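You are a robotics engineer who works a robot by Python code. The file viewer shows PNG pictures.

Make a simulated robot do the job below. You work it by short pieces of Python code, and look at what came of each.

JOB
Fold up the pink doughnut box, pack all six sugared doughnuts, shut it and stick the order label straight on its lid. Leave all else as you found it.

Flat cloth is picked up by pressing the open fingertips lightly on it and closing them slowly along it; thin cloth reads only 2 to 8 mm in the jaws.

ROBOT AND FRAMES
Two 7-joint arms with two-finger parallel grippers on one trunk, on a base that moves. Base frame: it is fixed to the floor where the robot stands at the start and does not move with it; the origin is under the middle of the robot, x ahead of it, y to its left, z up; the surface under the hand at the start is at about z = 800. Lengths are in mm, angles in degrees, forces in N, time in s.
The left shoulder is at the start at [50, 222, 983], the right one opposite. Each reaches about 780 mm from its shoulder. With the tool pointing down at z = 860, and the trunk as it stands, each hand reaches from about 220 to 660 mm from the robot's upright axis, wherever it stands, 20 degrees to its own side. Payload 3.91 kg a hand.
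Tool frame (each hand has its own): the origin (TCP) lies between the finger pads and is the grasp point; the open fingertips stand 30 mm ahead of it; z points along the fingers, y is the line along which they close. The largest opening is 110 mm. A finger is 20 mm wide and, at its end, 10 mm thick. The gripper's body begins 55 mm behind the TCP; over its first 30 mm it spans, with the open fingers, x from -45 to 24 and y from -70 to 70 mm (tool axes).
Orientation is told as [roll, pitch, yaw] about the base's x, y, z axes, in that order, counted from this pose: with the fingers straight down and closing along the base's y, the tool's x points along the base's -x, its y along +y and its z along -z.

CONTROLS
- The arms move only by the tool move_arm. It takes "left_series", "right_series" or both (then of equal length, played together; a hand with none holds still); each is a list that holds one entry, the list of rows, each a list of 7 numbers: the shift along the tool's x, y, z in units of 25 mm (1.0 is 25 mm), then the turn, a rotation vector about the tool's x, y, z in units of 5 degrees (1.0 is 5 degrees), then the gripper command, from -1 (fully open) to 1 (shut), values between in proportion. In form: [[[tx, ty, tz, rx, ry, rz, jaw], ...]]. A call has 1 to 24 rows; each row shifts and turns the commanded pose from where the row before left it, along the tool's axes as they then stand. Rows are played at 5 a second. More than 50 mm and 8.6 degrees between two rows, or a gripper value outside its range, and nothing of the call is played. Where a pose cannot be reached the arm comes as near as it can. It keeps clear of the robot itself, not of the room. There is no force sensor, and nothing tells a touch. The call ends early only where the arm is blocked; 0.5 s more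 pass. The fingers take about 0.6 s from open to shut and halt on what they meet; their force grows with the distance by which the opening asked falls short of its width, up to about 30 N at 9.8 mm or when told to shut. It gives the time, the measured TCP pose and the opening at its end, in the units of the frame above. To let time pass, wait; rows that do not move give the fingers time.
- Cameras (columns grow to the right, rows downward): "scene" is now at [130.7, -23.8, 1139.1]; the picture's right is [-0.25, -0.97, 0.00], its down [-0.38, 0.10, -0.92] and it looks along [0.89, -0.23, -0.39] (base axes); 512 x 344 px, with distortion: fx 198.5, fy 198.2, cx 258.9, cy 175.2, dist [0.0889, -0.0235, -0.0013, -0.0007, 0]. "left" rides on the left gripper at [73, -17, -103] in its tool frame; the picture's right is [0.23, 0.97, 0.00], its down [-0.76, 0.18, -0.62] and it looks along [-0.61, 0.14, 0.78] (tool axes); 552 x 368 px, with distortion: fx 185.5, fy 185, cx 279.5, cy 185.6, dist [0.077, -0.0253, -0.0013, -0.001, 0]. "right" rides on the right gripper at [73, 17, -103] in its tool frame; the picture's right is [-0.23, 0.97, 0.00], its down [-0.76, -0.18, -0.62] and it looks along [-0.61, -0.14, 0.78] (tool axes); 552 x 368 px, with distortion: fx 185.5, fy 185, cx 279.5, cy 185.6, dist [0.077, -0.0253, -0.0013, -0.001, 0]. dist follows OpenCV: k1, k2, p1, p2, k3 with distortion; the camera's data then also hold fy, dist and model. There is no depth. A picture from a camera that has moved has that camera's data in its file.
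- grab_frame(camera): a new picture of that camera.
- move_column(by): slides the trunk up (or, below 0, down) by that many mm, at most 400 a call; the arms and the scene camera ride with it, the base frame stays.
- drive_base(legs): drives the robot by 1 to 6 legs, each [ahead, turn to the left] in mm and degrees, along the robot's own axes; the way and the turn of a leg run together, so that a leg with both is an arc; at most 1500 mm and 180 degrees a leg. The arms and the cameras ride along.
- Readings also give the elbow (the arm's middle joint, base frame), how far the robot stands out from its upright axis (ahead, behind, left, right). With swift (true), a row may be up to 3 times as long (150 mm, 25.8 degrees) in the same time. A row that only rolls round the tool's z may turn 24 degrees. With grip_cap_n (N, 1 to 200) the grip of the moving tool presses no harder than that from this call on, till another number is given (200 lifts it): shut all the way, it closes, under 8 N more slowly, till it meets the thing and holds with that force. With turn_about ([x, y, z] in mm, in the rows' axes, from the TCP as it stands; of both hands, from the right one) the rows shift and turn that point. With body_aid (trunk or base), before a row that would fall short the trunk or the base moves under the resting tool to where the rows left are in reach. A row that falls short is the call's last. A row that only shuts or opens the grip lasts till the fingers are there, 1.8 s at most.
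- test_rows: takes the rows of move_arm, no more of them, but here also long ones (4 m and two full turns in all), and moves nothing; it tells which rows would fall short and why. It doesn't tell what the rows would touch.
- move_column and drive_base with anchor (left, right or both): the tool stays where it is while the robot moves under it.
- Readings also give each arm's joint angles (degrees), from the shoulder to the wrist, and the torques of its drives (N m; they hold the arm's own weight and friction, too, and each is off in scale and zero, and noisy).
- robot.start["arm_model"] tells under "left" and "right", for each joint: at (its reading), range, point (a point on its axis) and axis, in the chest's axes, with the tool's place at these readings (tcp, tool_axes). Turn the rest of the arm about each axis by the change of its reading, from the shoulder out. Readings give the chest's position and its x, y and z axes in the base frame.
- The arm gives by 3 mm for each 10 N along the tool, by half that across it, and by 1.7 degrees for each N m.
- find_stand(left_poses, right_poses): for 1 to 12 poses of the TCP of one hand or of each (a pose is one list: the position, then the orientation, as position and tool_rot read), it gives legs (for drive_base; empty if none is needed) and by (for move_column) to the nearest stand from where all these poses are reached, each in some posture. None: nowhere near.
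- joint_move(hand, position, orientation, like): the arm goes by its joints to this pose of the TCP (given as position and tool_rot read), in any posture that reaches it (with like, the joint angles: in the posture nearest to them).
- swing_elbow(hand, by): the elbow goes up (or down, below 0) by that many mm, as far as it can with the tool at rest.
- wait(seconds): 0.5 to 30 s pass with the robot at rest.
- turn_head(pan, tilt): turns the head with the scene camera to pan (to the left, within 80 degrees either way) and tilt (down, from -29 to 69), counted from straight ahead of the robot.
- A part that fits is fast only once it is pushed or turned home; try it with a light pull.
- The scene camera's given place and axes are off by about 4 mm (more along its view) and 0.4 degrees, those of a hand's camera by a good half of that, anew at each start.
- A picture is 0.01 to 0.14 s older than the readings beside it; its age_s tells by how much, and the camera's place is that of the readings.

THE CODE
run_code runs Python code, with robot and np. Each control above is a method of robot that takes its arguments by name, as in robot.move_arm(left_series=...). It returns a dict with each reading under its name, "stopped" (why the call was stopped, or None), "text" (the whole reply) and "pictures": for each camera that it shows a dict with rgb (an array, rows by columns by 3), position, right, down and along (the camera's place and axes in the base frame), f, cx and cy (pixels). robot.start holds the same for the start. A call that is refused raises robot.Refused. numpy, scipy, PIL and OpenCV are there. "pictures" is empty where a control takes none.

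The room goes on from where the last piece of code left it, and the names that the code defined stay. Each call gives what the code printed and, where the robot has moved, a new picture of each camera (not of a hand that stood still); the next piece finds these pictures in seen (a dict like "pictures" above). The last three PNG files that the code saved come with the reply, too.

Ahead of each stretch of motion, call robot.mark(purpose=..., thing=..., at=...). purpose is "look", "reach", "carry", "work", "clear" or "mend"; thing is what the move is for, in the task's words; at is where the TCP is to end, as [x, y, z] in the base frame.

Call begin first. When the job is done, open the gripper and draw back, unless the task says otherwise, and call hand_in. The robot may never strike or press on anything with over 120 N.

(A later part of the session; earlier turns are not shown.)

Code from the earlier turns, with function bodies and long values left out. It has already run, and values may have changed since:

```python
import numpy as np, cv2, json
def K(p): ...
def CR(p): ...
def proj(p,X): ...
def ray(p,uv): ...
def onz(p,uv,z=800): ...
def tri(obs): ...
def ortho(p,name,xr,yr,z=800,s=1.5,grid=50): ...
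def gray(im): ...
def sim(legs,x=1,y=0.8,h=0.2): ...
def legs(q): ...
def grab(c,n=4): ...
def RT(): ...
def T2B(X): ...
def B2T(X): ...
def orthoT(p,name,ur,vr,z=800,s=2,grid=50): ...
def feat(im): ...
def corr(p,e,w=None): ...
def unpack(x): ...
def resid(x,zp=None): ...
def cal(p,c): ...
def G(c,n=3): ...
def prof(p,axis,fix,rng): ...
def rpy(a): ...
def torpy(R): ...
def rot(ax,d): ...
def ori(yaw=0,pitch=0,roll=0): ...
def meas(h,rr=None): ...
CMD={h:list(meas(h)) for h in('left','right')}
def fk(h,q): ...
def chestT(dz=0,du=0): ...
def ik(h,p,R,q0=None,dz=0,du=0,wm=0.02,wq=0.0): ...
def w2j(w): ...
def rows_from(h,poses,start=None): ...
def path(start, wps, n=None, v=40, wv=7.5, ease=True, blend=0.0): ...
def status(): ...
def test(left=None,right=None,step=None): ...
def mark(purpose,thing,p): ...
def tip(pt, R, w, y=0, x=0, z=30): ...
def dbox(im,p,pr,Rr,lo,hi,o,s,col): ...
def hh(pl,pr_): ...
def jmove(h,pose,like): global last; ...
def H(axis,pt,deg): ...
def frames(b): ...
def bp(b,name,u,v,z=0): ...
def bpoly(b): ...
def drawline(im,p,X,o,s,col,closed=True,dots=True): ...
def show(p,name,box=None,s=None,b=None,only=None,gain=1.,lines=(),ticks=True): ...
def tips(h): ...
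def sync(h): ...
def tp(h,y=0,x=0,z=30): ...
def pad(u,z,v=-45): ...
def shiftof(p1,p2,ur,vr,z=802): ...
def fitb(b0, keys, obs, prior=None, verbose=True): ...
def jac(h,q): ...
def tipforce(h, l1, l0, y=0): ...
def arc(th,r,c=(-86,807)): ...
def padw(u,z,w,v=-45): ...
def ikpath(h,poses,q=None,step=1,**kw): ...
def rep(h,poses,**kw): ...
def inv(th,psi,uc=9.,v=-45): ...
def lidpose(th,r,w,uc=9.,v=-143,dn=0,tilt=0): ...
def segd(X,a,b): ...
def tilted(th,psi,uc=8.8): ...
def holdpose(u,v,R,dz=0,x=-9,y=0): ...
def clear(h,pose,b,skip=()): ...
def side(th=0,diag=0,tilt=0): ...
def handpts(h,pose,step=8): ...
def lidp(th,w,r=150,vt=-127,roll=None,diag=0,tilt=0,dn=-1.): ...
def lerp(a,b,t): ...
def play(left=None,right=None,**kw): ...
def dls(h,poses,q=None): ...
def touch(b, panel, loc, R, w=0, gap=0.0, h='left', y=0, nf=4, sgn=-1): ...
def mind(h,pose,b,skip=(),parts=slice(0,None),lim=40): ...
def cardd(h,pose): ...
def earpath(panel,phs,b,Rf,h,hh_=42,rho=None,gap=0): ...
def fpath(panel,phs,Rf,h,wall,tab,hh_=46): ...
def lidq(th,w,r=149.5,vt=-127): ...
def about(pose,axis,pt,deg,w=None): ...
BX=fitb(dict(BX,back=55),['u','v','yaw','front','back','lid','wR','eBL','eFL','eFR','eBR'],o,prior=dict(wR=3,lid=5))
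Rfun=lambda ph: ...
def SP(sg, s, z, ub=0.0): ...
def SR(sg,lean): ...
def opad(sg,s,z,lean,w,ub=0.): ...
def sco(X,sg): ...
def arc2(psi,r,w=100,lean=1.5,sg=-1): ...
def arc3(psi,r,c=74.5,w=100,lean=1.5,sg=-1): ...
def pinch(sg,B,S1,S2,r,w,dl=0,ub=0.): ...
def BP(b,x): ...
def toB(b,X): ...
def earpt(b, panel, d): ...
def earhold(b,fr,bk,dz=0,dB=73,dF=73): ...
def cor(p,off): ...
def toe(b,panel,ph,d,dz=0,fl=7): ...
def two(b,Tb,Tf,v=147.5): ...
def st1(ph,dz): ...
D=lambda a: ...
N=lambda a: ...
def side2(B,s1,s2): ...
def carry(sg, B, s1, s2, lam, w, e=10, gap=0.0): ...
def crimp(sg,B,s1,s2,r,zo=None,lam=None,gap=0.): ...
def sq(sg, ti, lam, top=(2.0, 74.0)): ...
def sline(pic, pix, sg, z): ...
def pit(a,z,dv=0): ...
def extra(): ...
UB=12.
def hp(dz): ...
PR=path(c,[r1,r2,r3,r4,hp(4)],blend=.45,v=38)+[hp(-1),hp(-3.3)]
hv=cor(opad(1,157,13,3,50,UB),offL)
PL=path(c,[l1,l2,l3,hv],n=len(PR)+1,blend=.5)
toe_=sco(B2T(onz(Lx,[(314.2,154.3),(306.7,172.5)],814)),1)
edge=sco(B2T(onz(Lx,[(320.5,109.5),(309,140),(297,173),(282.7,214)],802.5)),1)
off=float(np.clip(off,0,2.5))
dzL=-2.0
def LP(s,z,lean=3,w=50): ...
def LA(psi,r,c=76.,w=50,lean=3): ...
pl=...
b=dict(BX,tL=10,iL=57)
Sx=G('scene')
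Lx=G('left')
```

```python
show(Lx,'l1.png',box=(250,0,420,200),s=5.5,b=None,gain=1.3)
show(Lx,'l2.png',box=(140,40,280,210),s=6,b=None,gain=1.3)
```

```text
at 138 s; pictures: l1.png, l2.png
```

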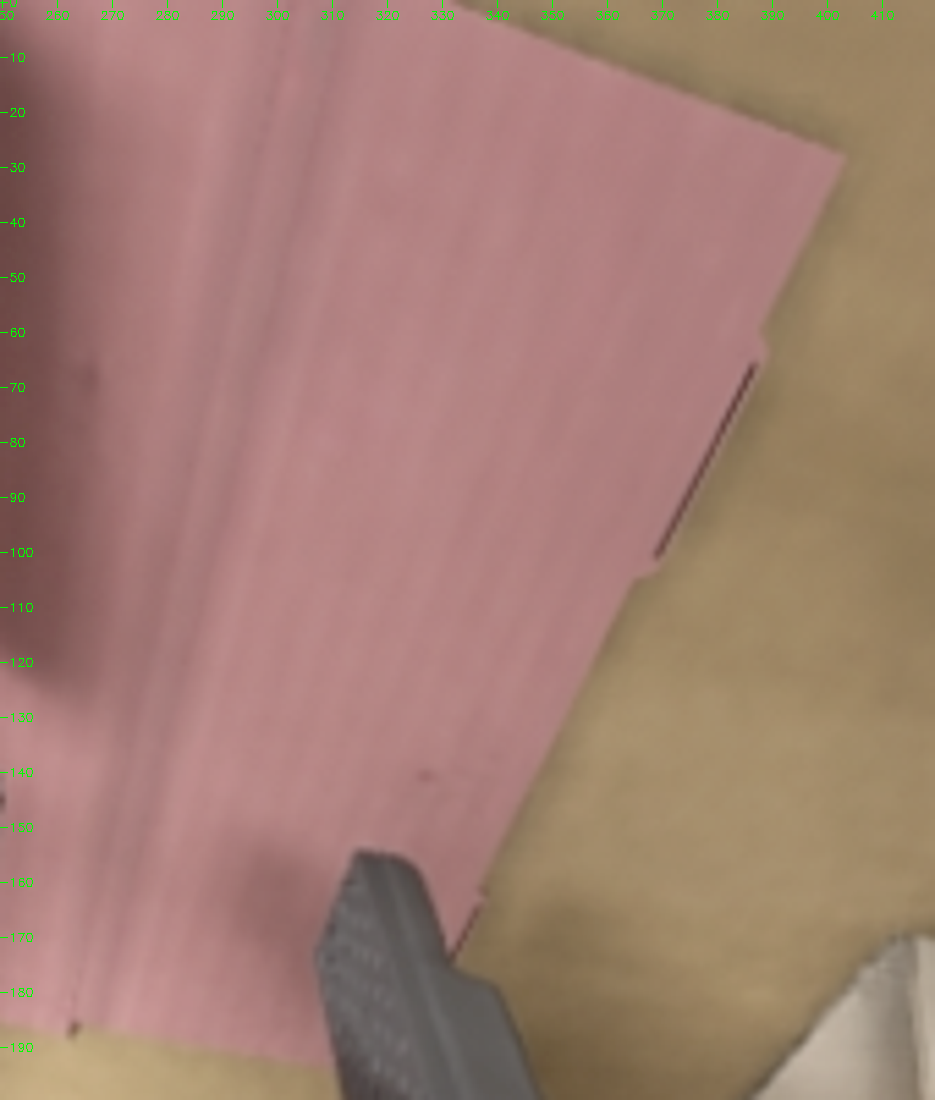

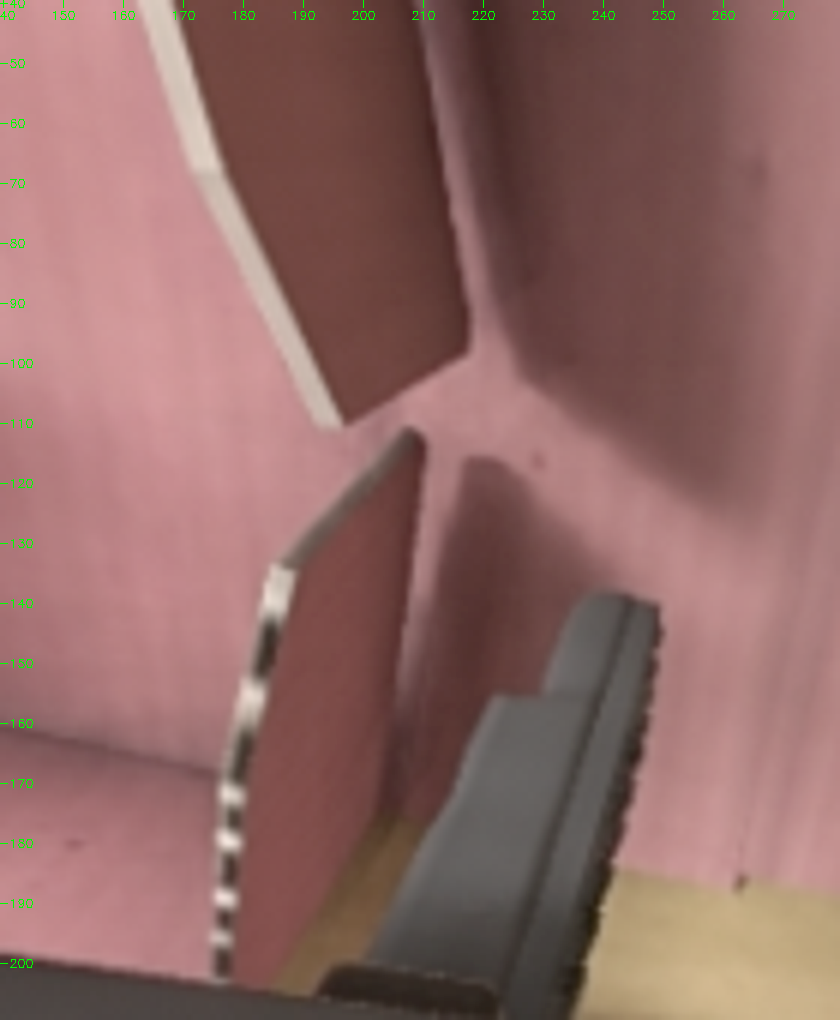

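```python
ob=[(Lx,'iL',(-86.5,292.3,1),(403.7,28)),(Lx,'iL',(-63,292.3,1),(388,59.5)),(Lx,'iL',(-33,292.3,1),(365.3,105)),(Lx,'iL',(33,292.3,1),(336.7,160.5)),(Lx,'oL',(92.5,213.2,1),(263,188)),
    (Lx,'eFL',(-148,225.2),(194,110.5)),(Lx,'eFL',(-158.5,201),(174,68.5)),(Lx,'eBL',(148,225.2),(186.5,134)),(Lx,'eBL',(100,225.2),(207.5,111.5)),(Lx,'eFL',(-100,225.2),(217,98.5))]
b=fitb(BX,['u','v','yaw','front','back','eFL','eBL'],ob)
BX.update({k:b[k] for k in('u','v','yaw','front','back','eFL','eBL')})
edge=sco(B2T(onz(Lx,[(365.3,105),(350,134.5),(336.7,160.5)],802.7)),1); toe_=sco(B2T(onz(Lx,[(314.2,154.3),(306.7,172.5)],meas('left')[0][2]-31.2)),1); cm=sco(CMD['left'][0]+CMD['left'][1]@[0,25,30],1)
print(edge.round(1),toe_.round(1),cm.round(1))
off=float(np.clip(cm[0,1]-(toe_[:,1].mean()-edge[:,1].mean()+151.3),-1,1.5))+.3; print(off)
```

```text
{'u': -62.8, 'v': -5.8, 'yaw': 1.1, 'front': 86.0, 'back': 86.7, 'eFL': 76.1, 'eBL': 81.1} res [ 1.5 -1.4 -1.8  4.9  1.3 -1.9 -0.4  2.5 -2.2 -0.3  0.5  0.9 -0.2 -0.3 -0.6  0.1  1.1 -0.4 -0.4  0.7]
[[-31.2 151.1   2.7]
 [ -2.  150.7   2.7]
 [ 29.9 150.4   2.7]] [[  1.8 107.7  58.8]
 [ 19.9 107.4  58.8]] [[ 10.5 107.5  58.3]]
-0.28265991605827595
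at 138 s; pictures: none, as the robot has not moved
```

```python
dzL=-1.5; off=-.2
c=tuple(CMD['left'])
pl=path(c,[LP(150,30),LP(157,12)],n=4,blend=.4)+[LP(155,4),LP(154,-2),LP(150.5,-2.5),LP(147,-2.3),LP(145.3,-1.5),LP(145,1.5),LA(11,68.8),LA(23,68.3),LA(35,68),LA(47,67.5),LA(58,66.5),LA(68,64.5)]
cr=tuple(CMD['right']); pr_=[(cr[0]+[0,0,-d],cr[1],0.) for d in(2,4.5,6.5)]
mark('mend','left side wall of the box, fold it up',pl[-1][0]); play(left=pl,right=pr_)
b=dict(BX,tL=10,iL=57); Sx=G('scene'); Lx=G('left')
show(Sx,'s.png',box=(40,0,300,230),b=b,lines=tips('left')); show(Lx,'l.png',b=b,gain=1.2,lines=tips('left'))
```

```text
left p [-54.  215.  898.7] rpy [-1.5 -0.1  1.5] w 50.9 | meas-cmd [0.9 3.  8.6] [ 1.5 -0.1  0.4] q [ 121   52 -109  110  -69   89 -125] elb [-240.  443. 1081.]
right p [-66.  -14.1 832.3] rpy [18.2 -0.9  0.9] w 0.0 | meas-cmd [-0.2  1.8  7.7] [ 0.2 -0.6 -0.1] q [ 104   29 -100  109  -77   65 -102] elb [-136. -356. 1043.]
t 141.4 chest [-457.   -7.  982.] stopped None
at 141 s; pictures: scene, left, s.png, l.png
```

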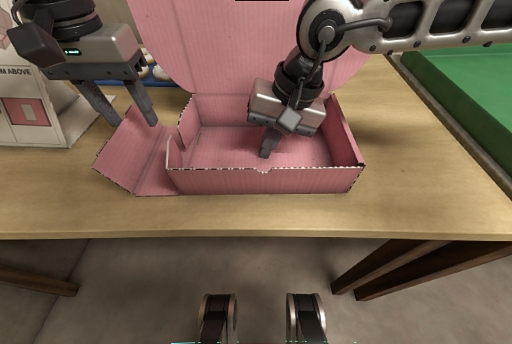

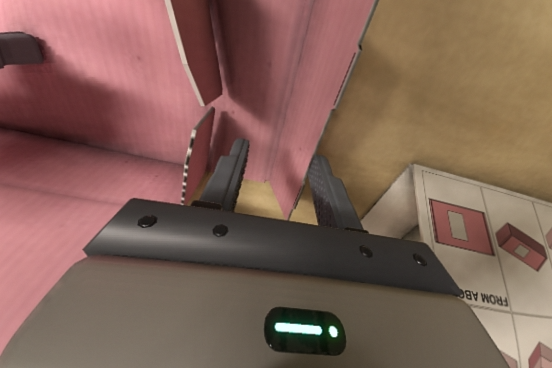

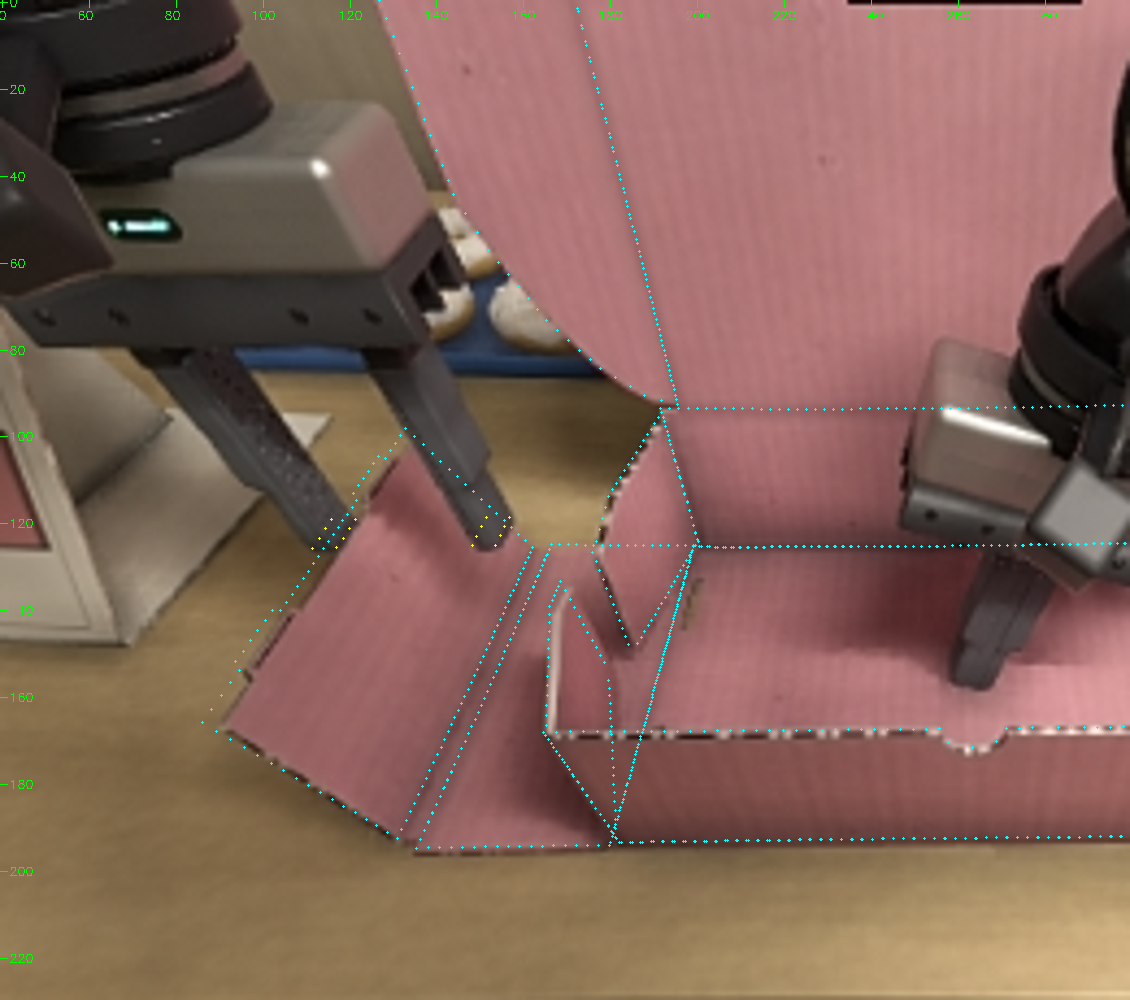

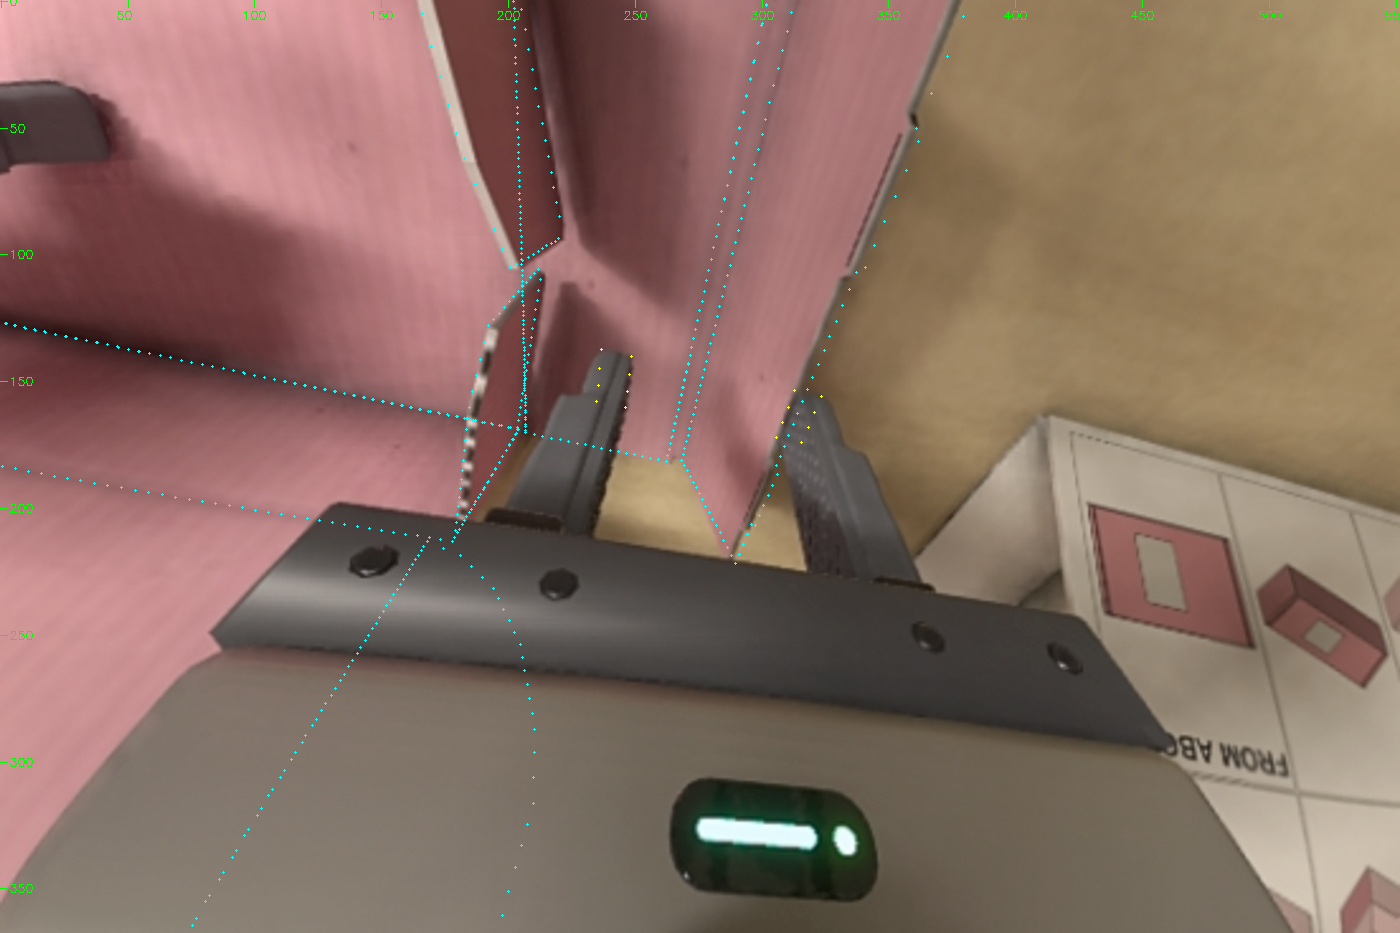

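```python
offL=np.array([0,0,1.])
def edgec(psi,lam,w,e,s1=10):
    # outer pad behind the inner wall's free edge, e mm from its toe (B = 0)
    P0,P1,P2,P3=side2(0,s1,psi-s1); a=90-lam; t_=P3+N(a)*1.1-D(a)*e
    pen=1.1-(t_-P2)@N(psi)
    if pen>0: t_=t_+N(psi)*pen
    return opad(1,t_[0],t_[1],lam,w,UB)
T1=[LP(108,61,5),LP(122,58,10),LP(139,50,15),LP(149,36,19),LP(147,23,20),edgec(33,20,50,17),edgec(43,20,50,17),edgec(55,18,46,19),edgec(67,14,38,23),edgec(79,8,28,30),edgec(90,0,20,37),edgec(99,-8,13,42),edgec(104,-14,8,44)]
T1=T1[:5]+[cor(p,offL) for p in T1[5:]]
pc=cor(pinch(1,0,12,92,27.5,0,0,UB),offL); T1+=[pc,pc]
psis=[62,50,38,31,31,33,43,55,67,79,90,99,104,104,104]
for p,ps,(q,pt) in zip(T1,psis,dls('left',T1)):
    print(sco(p[0]+p[1]@[0,p[2]/2,30],1)[0].round(1),round(p[2]),mind('left',p,dict(BX,tL=10,iL=ps-10),lim=14),cardd('left',p),round(hh(p,tuple(CMD['right']))),q.round())
```

```text
[ 12.  107.8  59.5] 50 {'iL': 2} 91 158 [ 120.   55. -108.  110.  -69.   87. -127.]
[ 12.  121.8  56.5] 50 {'iL': 4} 69 177 [ 119.   60. -108.  110.  -67.   85. -132.]
[ 12.  138.8  48.5] 50 {'iL': 3} 46 197 [ 118.   65. -108.  109.  -66.   84. -138.]
[ 12.  148.8  34.5] 50 {'iL': 9} 30 210 [ 116.   69. -108.  108.  -64.   82. -143.]
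[ 12.  146.8  21.5] 50 {'iL': 13} 27 211 [ 114.   70. -109.  108.  -65.   79. -144.]
[ 12.  134.8  24.6] 50 {'iL': 2} 35 199 [ 114.   68. -108.  109.  -65.   79. -142.]
[ 12.  127.1  34.4] 50 {'iL': 2} 42 189 [ 115.   67. -108.  109.  -64.   79. -140.]
[ 12.  115.9  42.1] 46 {'iL': 1} 54 180 [ 116.   65. -107.  110.  -64.   80. -137.]
[ 12.  103.1  45.2] 38 {'iL': 4} 70 172 [ 117.   61. -108.  110.  -66.   81. -133.]
[12.  90.3 42.3] 28 {'iL': 2} 89 152 [ 118.   56. -109.  111.  -69.   83. -128.]
[12.  80.9 36.4] 20 {'iL': 1} 108 131 [ 119.   50. -111.  111.  -73.   85. -122.]
[12.  76.3 31.2] 13 {'iL': 2} 121 116 [ 119.   44. -113.  111.  -75.   88. -118.]
[12.  74.2 28.9] 8 {'iL': 1} 130 106 [ 119.   40. -114.  111.  -77.   91. -115.]
[12.  73.2 29.1] 0 {'iL': 1} 128 109 [ 120.   41. -114.  111.  -77.   91. -116.]
[12.  73.2 29.1] 0 {'iL': 1} 128 109 [ 120.   41. -114.  111.  -77.   91. -116.]
at 141 s; pictures: none, as the robot has not moved
```

```python
mark('work','left inner wall of the box, creased and taken between the pads',pc[0]); play(left=T1)
b=dict(BX,tL=12,iL=92); Sx=G('scene'); Lx=G('left')
show(Sx,'s.png',box=(40,0,300,230),b=b,lines=tips('left')); show(Lx,'l.png',b=b,gain=1.2)
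```

```text
left p [-53.9 200.4 860.1] rpy [14.7 -0.1  1.3] w 2.2 | meas-cmd [ 0.8 -0.9  1.9] [ 0.7 -0.1  0.2] q [ 120   40 -115  110  -76   92 -116] elb [-200.  397. 1095.]
right p [-65.9 -14.1 832.3] rpy [18.2 -0.8  0.9] w 0.0 | meas-cmd [-0.1  1.8  7.7] [ 0.2 -0.5 -0.1] q [ 104   29 -100  109  -76   65 -102] elb [-136. -356. 1043.]
t 144.4 chest [-456.   -7.  981.] stopped None
at 144 s; pictures: scene, left, s.png, l.png
```

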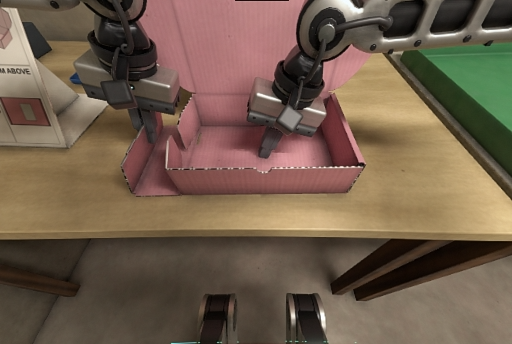

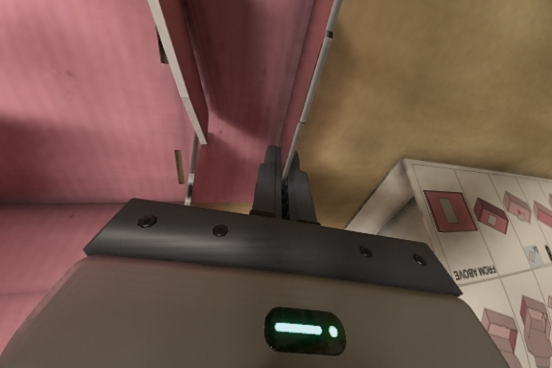

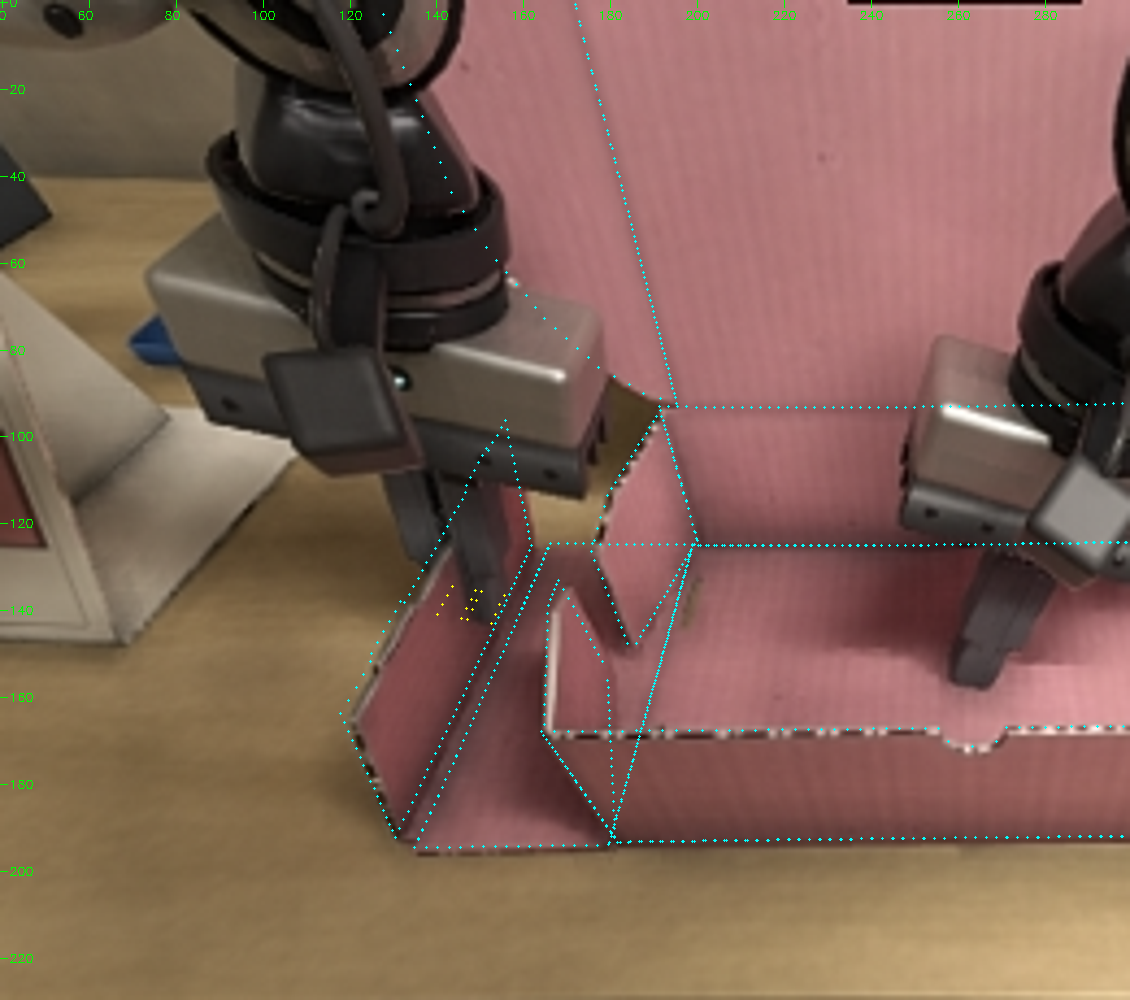

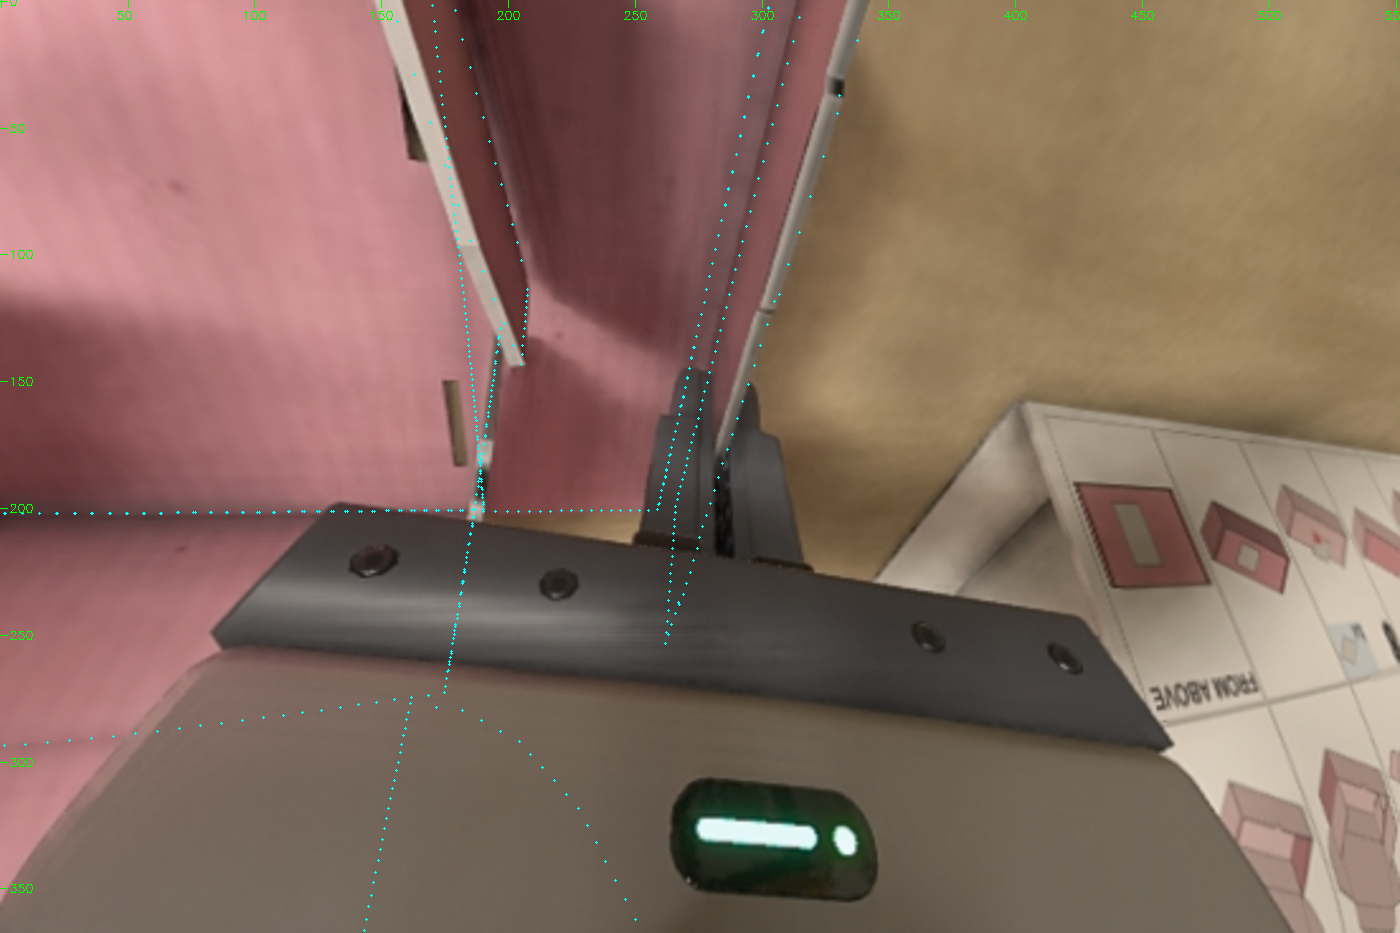

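```python
offL=np.array([.4,-.4,1.2])
def carryL(B,lam,w,e=10,ub=UB,s1=10,s2=37):
    p,t=carry(1,B,s1,s2,lam,w,e); return opad(1,t[0],t[1],lam,w,ub)
def onin(B,r,lam,w,s1=10,s2=37,ub=UB):
    P0,P1,P2,P3=side2(B,s1,s2); th=B+s1+s2; t=P2+D(th)*r+N(th)*1.2; return opad(1,t[0],t[1],lam,w,ub)
T2=[(B,pinch(1,B,12-B/30,92-B+B/30,27.3,0,0,UB)) for B in(3,10,19,28,37,46,54,60,62)]
T2+=[(61,onin(61,24,-10,16)),(60,onin(60,14,-2,30)),(60,onin(60,4,6,42)),(60,carryL(60,14,52,2,10)),(61,carryL(61,22,64,8,8)),(65,carryL(65,30,76,10,6)),(71,carryL(71,38,88,10,4)),(78,carryL(78,45,96,10,4)),(83,carryL(83,51,96,10,4)),(87,carryL(87,54,96,10,4)),(89,carryL(89,55,96,10,4))]
for (B,p),(q,pt) in zip(T2,dls('left',[t[1] for t in T2])):
    b=dict(BX,oL=B,tL=10,iL=max(37,94-B),eFL=max(76,76+(B-45)*.3),eBL=max(81,81+(B-45)*.2))
    print(B,sco(p[0]+p[1]@[0,p[2]/2,30],1)[0].round(1),round(p[2]),'in',mind('left',p,b,parts=slice(1,2),lim=12),mind('left',p,b,parts=slice(3,None),lim=25,skip=('oL','tL')),cardd('left',p),round(hh(p,tuple(CMD['right']))),q.round(),pt[3].round())
```

```text
3 [12.  73.  34.1] 0 in {'iL': 1} {'iL': 2} 128 110 [ 121.   40. -115.  111.  -76.   92. -116.] [-202.  398. 1095.]
10 [12.  71.7 43.7] 0 in {'iL': 1} {'iL': 2} 130 111 [ 121.   40. -114.  110.  -75.   93. -116.] [-204.  397. 1099.]
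19 [12.  68.4 55.7] 0 in {'iL': 1} {'iL': 2} 134 110 [ 123.   40. -113.  109.  -73.   94. -117.] [-204.  394. 1104.]
28 [12.  63.2 67.1] 0 in {'iL': 1} {'iL': 1} 140 109 [ 123.   39. -112.  108.  -72.   95. -117.] [-204.  390. 1109.]
37 [12.  56.3 77.5] 0 in {'iL': 1} {'iL': 1} 147 106 [ 124.   37. -111.  107.  -70.   96. -117.] [-203.  385. 1115.]
46 [12.  47.9 86.7] 0 in {'iL': 1} {'iL': 1} 156 101 [ 125.   36. -110.  106.  -69.   97. -116.] [-200.  378. 1120.]
54 [12.  39.2 93.7] 0 in {'iL': 1} {'iL': 1} 165 94 [ 125.   34. -110.  105.  -68.   97. -116.] [-198.  371. 1124.]
60 [12.  32.2 98.1] 0 in {'iL': 3} {'iL': 3} 172 89 [ 125.   33. -109.  104.  -67.   98. -115.] [-196.  365. 1127.]
62 [12.  29.7 99.5] 0 in {'iL': 4} {'iL': 5} 175 87 [ 125.   33. -109.  104.  -67.   98. -115.] [-195.  363. 1127.]
61 [12.  31.2 95.4] 16 in {'iL': 11} {'iL': 8} 174 86 [ 124.   34. -108.  104.  -66.   95. -115.] [-196.  371. 1121.]
60 [12.  35.8 85.3] 30 in {} {'iL': 14} 163 94 [ 122.   40. -107.  107.  -66.   90. -117.] [-205.  394. 1106.]
60 [12.  38.7 75.7] 42 in {} {'iL': 15} 152 100 [ 120.   45. -105.  108.  -65.   85. -119.] [-216.  416. 1089.]
60 [10.  40.1 68.9] 52 in {} {'iL': 13} 137 94 [ 118.   50. -104.  110.  -63.   80. -122.] [-229.  435. 1073.]
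61 [ 8.  36.  64.2] 64 in {} {'iL': 17} 120 81 [ 115.   54. -102.  111.  -61.   75. -125.] [-239.  449. 1059.]
65 [ 6.  30.5 64.3] 76 in {} {'iL': 17} 105 71 [ 113.   58. -100.  112.  -57.   70. -129.] [-250.  460. 1047.]
71 [ 4.  23.5 66.4] 88 in {} {'iL': 17} 92 67 [ 110.   61.  -98.  113.  -52.   66. -132.] [-260.  469. 1035.]
78 [ 4.  15.3 67.9] 96 in {} {'iL': 19} 81 67 [ 108.   63.  -96.  113.  -48.   62. -137.] [-267.  475. 1025.]
83 [ 4.   9.4 68.6] 96 in {} {} 69 71 [ 105.   65.  -95.  113.  -44.   59. -141.] [-275.  480. 1015.]
87 [ 4.   4.7 69. ] 96 in {} {} 64 72 [ 103.   66.  -94.  113.  -41.   57. -144.] [-278.  482. 1010.]
89 [ 4.   2.4 69.1] 96 in {} {} 63 72 [ 102.   66.  -94.  113.  -41.   57. -145.] [-278.  483. 1009.]
at 144 s; pictures: none, as the robot has not moved
```

```python
pl=[cor(p,offL) for B,p in T2]; pl.insert(9,(pl[8][0],pl[8][1],8.))
mark('work','left side wall of the box, raised against the ears',pl[-1][0]); play(left=pl)
b=dict(BX,oL=89,tL=10,iL=38,eFL=90,eBL=90); Sx=G('scene'); Lx=G('left')
show(Sx,'s.png',box=(60,0,320,230),b=b,lines=tips('left')); show(Lx,'l.png',box=(100,0,460,260),b=b,gain=1.2,only=('oL','tL','iL','base','front','back'))
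```

```text
left p [-60.1 142.7 933.8] rpy [-53.4  -0.6   1.8] w 94.8 | meas-cmd [1.8 7.7 9.4] [ 1.6 -0.6  0.7] q [ 102   67  -93  112  -42   58 -143] elb [-280.  484. 1015.]
right p [-65.9 -14.  832.3] rpy [18.1 -0.9  0.9] w 0.0 | meas-cmd [-0.1  1.9  7.7] [ 0.1 -0.6 -0.1] q [ 104   29 -100  110  -77   65 -102] elb [-136. -351. 1045.]
t 149.1 chest [-457.   -5.  985.] stopped None
at 149 s; pictures: scene, left, s.png, l.png
```

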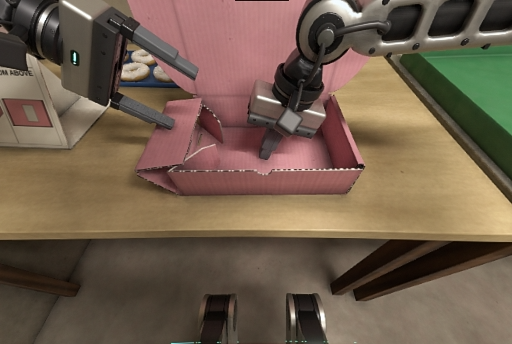

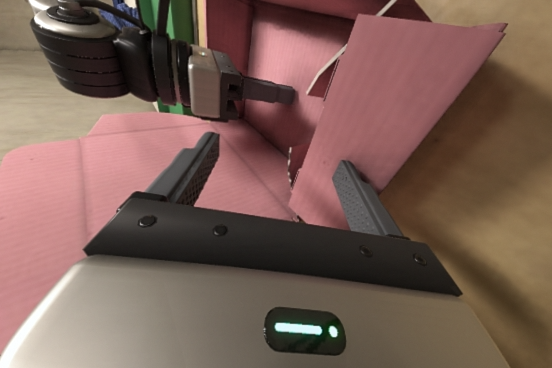

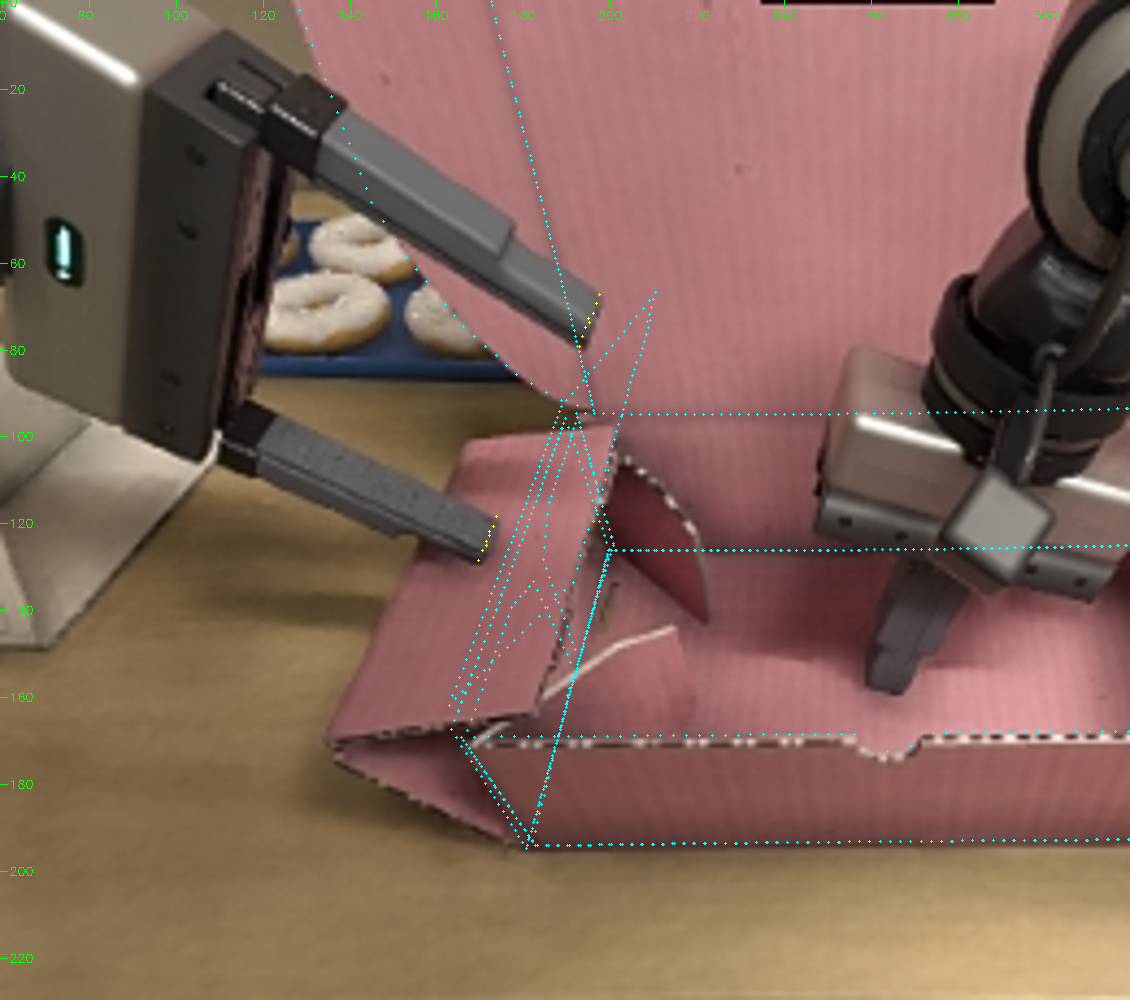

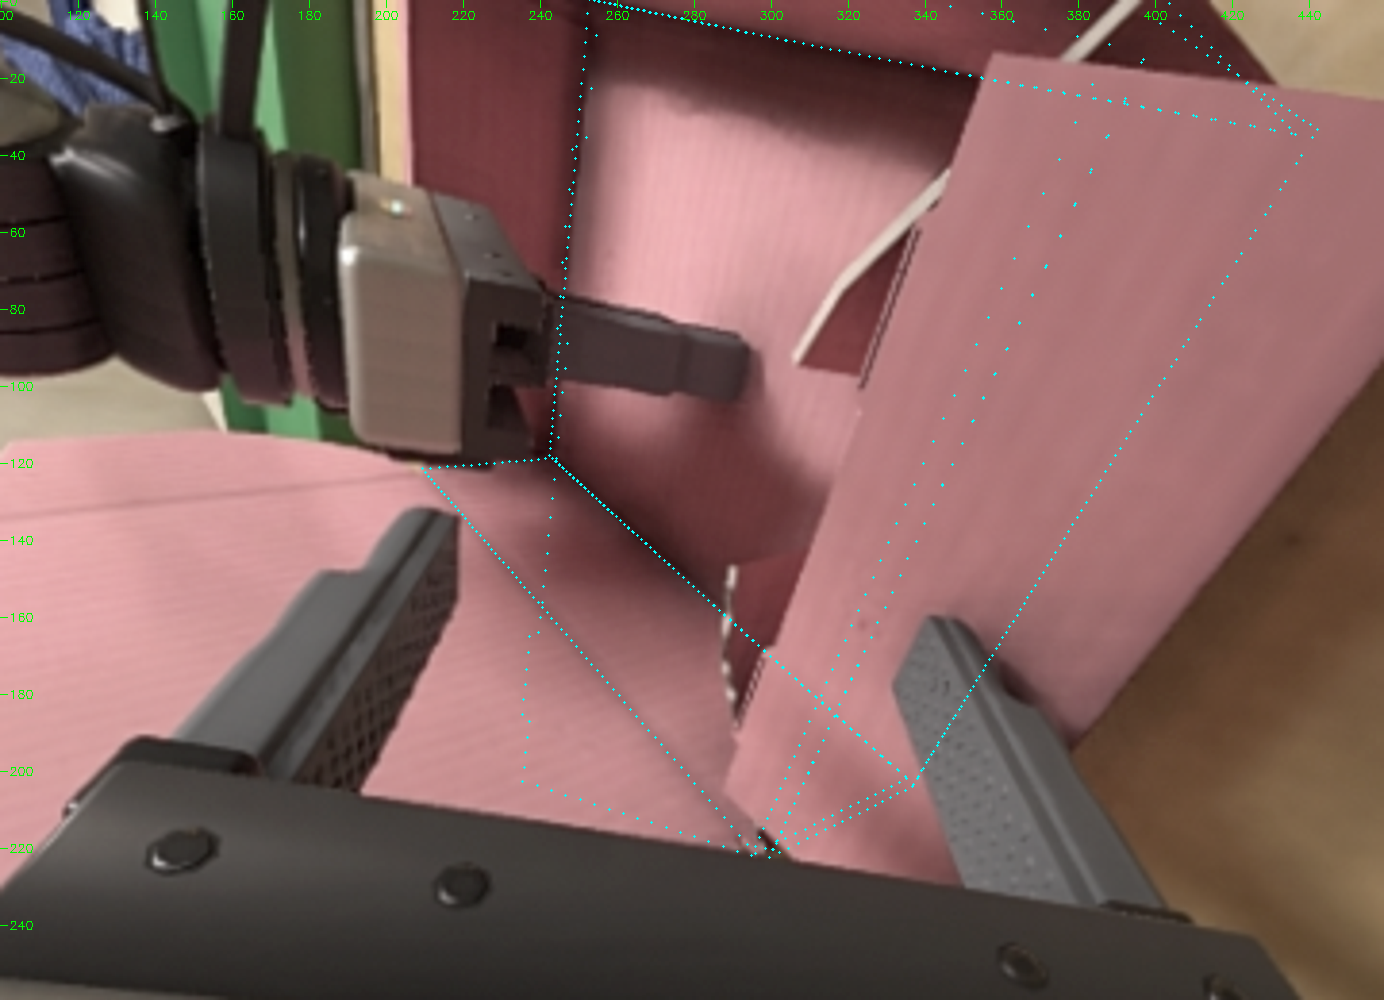

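```python
pl=[cor(opad(1,s,z,lam,96,4),offL) for s,z,lam in((11,79,55),(24,86,53),(44,88,49),(64,84,45),(80,75,42),(85,66,41))]
print([cardd('left',p) for p in pl])
mark('mend','left side wall of the box, let spring open',pl[-1][0]); play(left=pl)
b=dict(BX,oL=27,tL=12,iL=50); Sx=G('scene'); Lx=G('left')
show(Sx,'s.png',box=(60,20,260,220),b=b,lines=tips('left')); show(Lx,'l.png',box=(140,0,500,260),b=b,gain=1.2,only=('oL','tL','iL','base','eFL','eBL'))
```

```text
[60, 59, 59, 57, 53, 51]
left p [-61.6 205.3 920.3] rpy [-41.3   0.1   1.5] w 95.6 | meas-cmd [1.6 1.2 1.4] [-0.3  0.1  0.4] q [ 107   70  -95  110  -49   72 -143] elb [-300.  491. 1017.]
right p [-65.8 -14.  832.3] rpy [18.2 -0.8  0.9] w 0.0 | meas-cmd [-0.   1.9  7.7] [ 0.2 -0.5 -0.1] q [ 104   29 -100  110  -77   65 -102] elb [-136. -351. 1045.]
t 150.7 chest [-456.   -6.  986.] stopped None
at 151 s; pictures: scene, left, s.png, l.png
```

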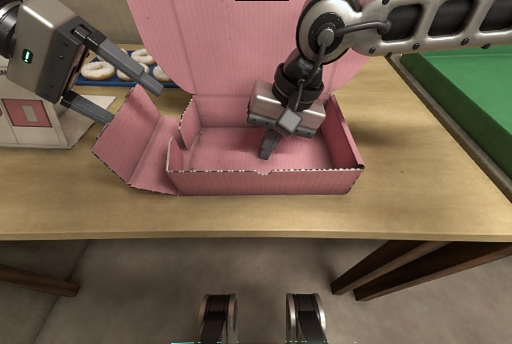

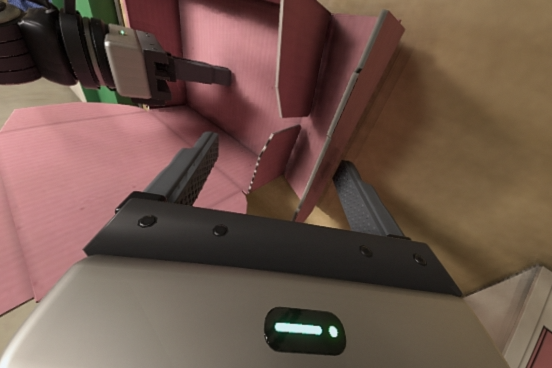

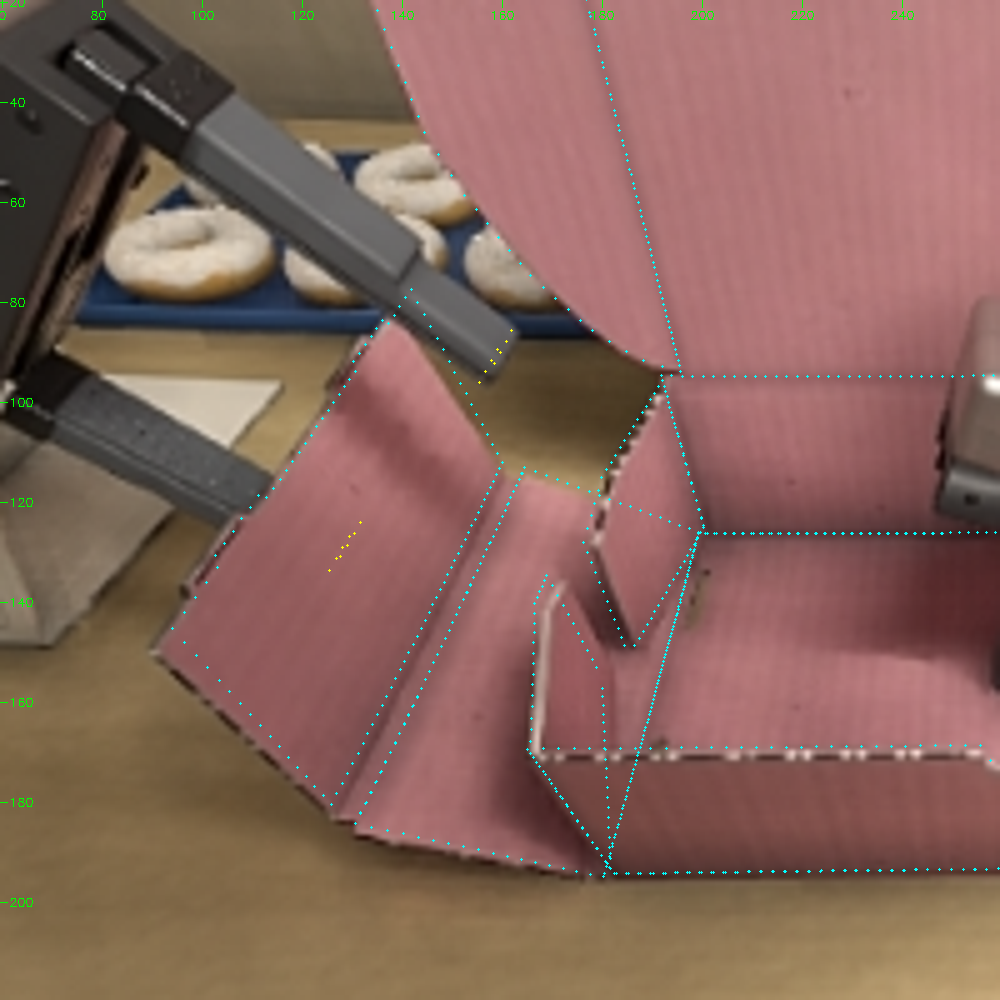

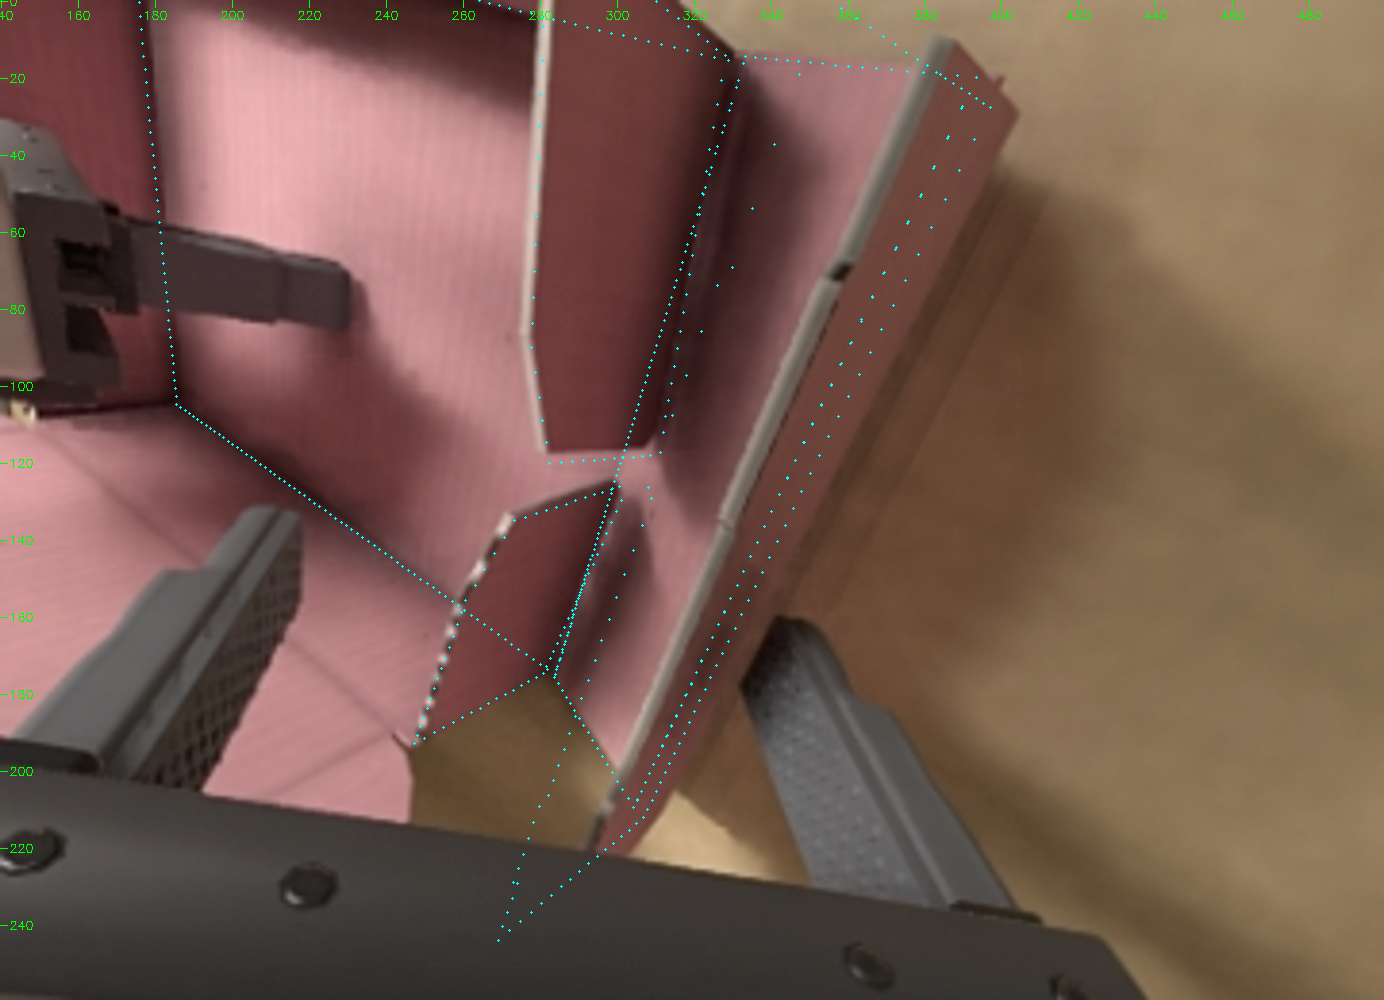

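```python
ob=[(Lx,'iL',(-86.5,292.3),(384.5,10)),(Lx,'iL',(-88.7,221,-1),(404.5,29)),(Lx,'eFL',(-148,225.2),(281.3,117)),(Lx,'eFL',(-158.5,201),(276.3,86.5)),(Lx,'eBL',(148,225.2),(271.5,133.5)),(Lx,'eBL',(100,225.2),(299,125)),(Lx,'eBL',(162.5,137.7),(248,192.5)),
    (Lx,'iL',(-86.5,292.3),(86.5,292.3),(321,152)),(Lx,'iL',(-86.5,292.3),(86.5,292.3),(305,191)),
    (Sx,'iL',(-86.5,292.3),(89.7,150)),(Sx,'iL',(86.5,292.3),(137.5,82.7)),(Sx,'iL',(-88.7,221),(126.5,183)),(Sx,'oL',(-92.5,213.2),(130.7,186)),(Sx,'iL',(88.7,221),(159.5,113.5)),(Sx,'base',(-91.3,141),(180.5,195))]
b=fitb(dict(BX,oL=21,tL=12,iL=48),['u','v','yaw','oL','tL','iL','eFL','eBL'],ob,prior=dict(yaw=.5,tL=10))
BX.update({k:b[k] for k in('u','v','yaw','oL','tL','iL','eFL','eBL')})
B0,s1,s2=b['oL'],b['tL'],b['iL']; print([x.round(1) for x in side2(B0,s1,s2)])
offL=np.array([.8,.2,1.3])
def cl_(B,lam,w,e=12,gap=0): 
    p,t=carry(1,B,s1,s2,lam,w,e,gap); return opad(1,t[0],t[1],lam,w,4)
T3=[(B0,opad(1,85,52,39,96,4)),(B0,opad(1,82,34,37,96,4)),(B0,cl_(B0,36,96,5,3.5)),(B0,cl_(B0,36,96,13,1.5))]+[(B,cl_(B,lam,96)) for B,lam in((B0+5,36),(34,36),(43,36),(52,37),(61,39),(69,42),(77,46),(83,49),(87,50),(89,50))]
for (B,p),(q,pt) in zip(T3,dls('left',[t[1] for t in T3])):
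    bb=dict(BX,oL=B); print(round(B),sco(p[0]+p[1]@[0,p[2]/2,30],1)[0].round(1),'in',mind('left',p,bb,parts=slice(1,2),lim=20),mind('left',p,bb,parts=slice(3,None),lim=25,skip=('oL','tL')),cardd('left',p),round(hh(p,tuple(CMD['right']))),round(min(a[:,2].min() for a in handpts('left',p))),q.round())
```

```text
{'u': -63.4, 'v': -6.8, 'yaw': 1.0, 'oL': 21.8, 'tL': 10.8, 'iL': 50.1, 'eFL': 76.7, 'eBL': 82.1} res [-0.1 -2.5  0.2  1.1 -0.3  2.1 -0.   2.4  0.2 -0.2  0.2 -0.3 -1.3 -0.3  0.6 -0.1 -0.4 -0.4  0.5 -1.2 -0.   0.1  0.6  0.6  0.7  1.4  0.3 -0.5]
[array([0. , 1.8]), array([67.1, 28.6]), array([73.5, 32.7]), array([ 82.7, 103.4])]
22 [ 4. 85. 52.] in {} {} 51 118 846 [ 106.   70.  -96.  111.  -52.   71. -142.]
22 [ 4. 82. 34.] in {} {} 52 110 828 [ 105.   69.  -98.  112.  -55.   69. -141.]
22 [ 4.  74.4 25.9] in {'eBL': 19} {'iL': 16} 57 102 820 [ 105.   67.  -99.  113.  -56.   68. -139.]
22 [ 4.  68.1 20.6] in {} {'iL': 8} 60 96 815 [ 104.   67.  -99.  113.  -57.   66. -139.]
27 [ 4.  64.5 28.6] in {} {'iL': 12} 64 92 823 [ 105.   66.  -99.  113.  -56.   67. -138.]
34 [ 4.  59.2 37.2] in {} {'iL': 18} 70 86 831 [ 106.   65.  -98.  113.  -56.   67. -136.]
43 [ 4.  51.3 46.8] in {} {} 77 80 841 [ 107.   64.  -97.  113.  -55.   68. -135.]
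52 [ 4.  42.8 54.4] in {} {} 82 75 848 [ 108.   63.  -97.  113.  -55.   67. -134.]
61 [ 4.  33.7 60. ] in {} {'iL': 24} 84 71 854 [ 107.   63.  -96.  113.  -53.   66. -134.]
69 [ 4.  25.  63.6] in {'iL': 18} {'iL': 20} 82 69 857 [ 106.   63.  -95.  113.  -51.   64. -135.]
77 [ 4. 16. 66.] in {'iL': 16} {} 78 67 859 [ 105.   64.  -94.  113.  -49.   61. -137.]
83 [ 4.   9.2 67.1] in {'iL': 17} {} 74 66 860 [ 103.   64.  -94.  113.  -47.   59. -139.]
87 [ 4.   4.6 67.6] in {} {} 75 64 860 [ 103.   64.  -94.  113.  -46.   58. -139.]
89 [ 4.   2.4 67.7] in {} {} 77 62 860 [ 103.   64.  -94.  113.  -46.   58. -139.]
at 151 s; pictures: none, as the robot has not moved
```

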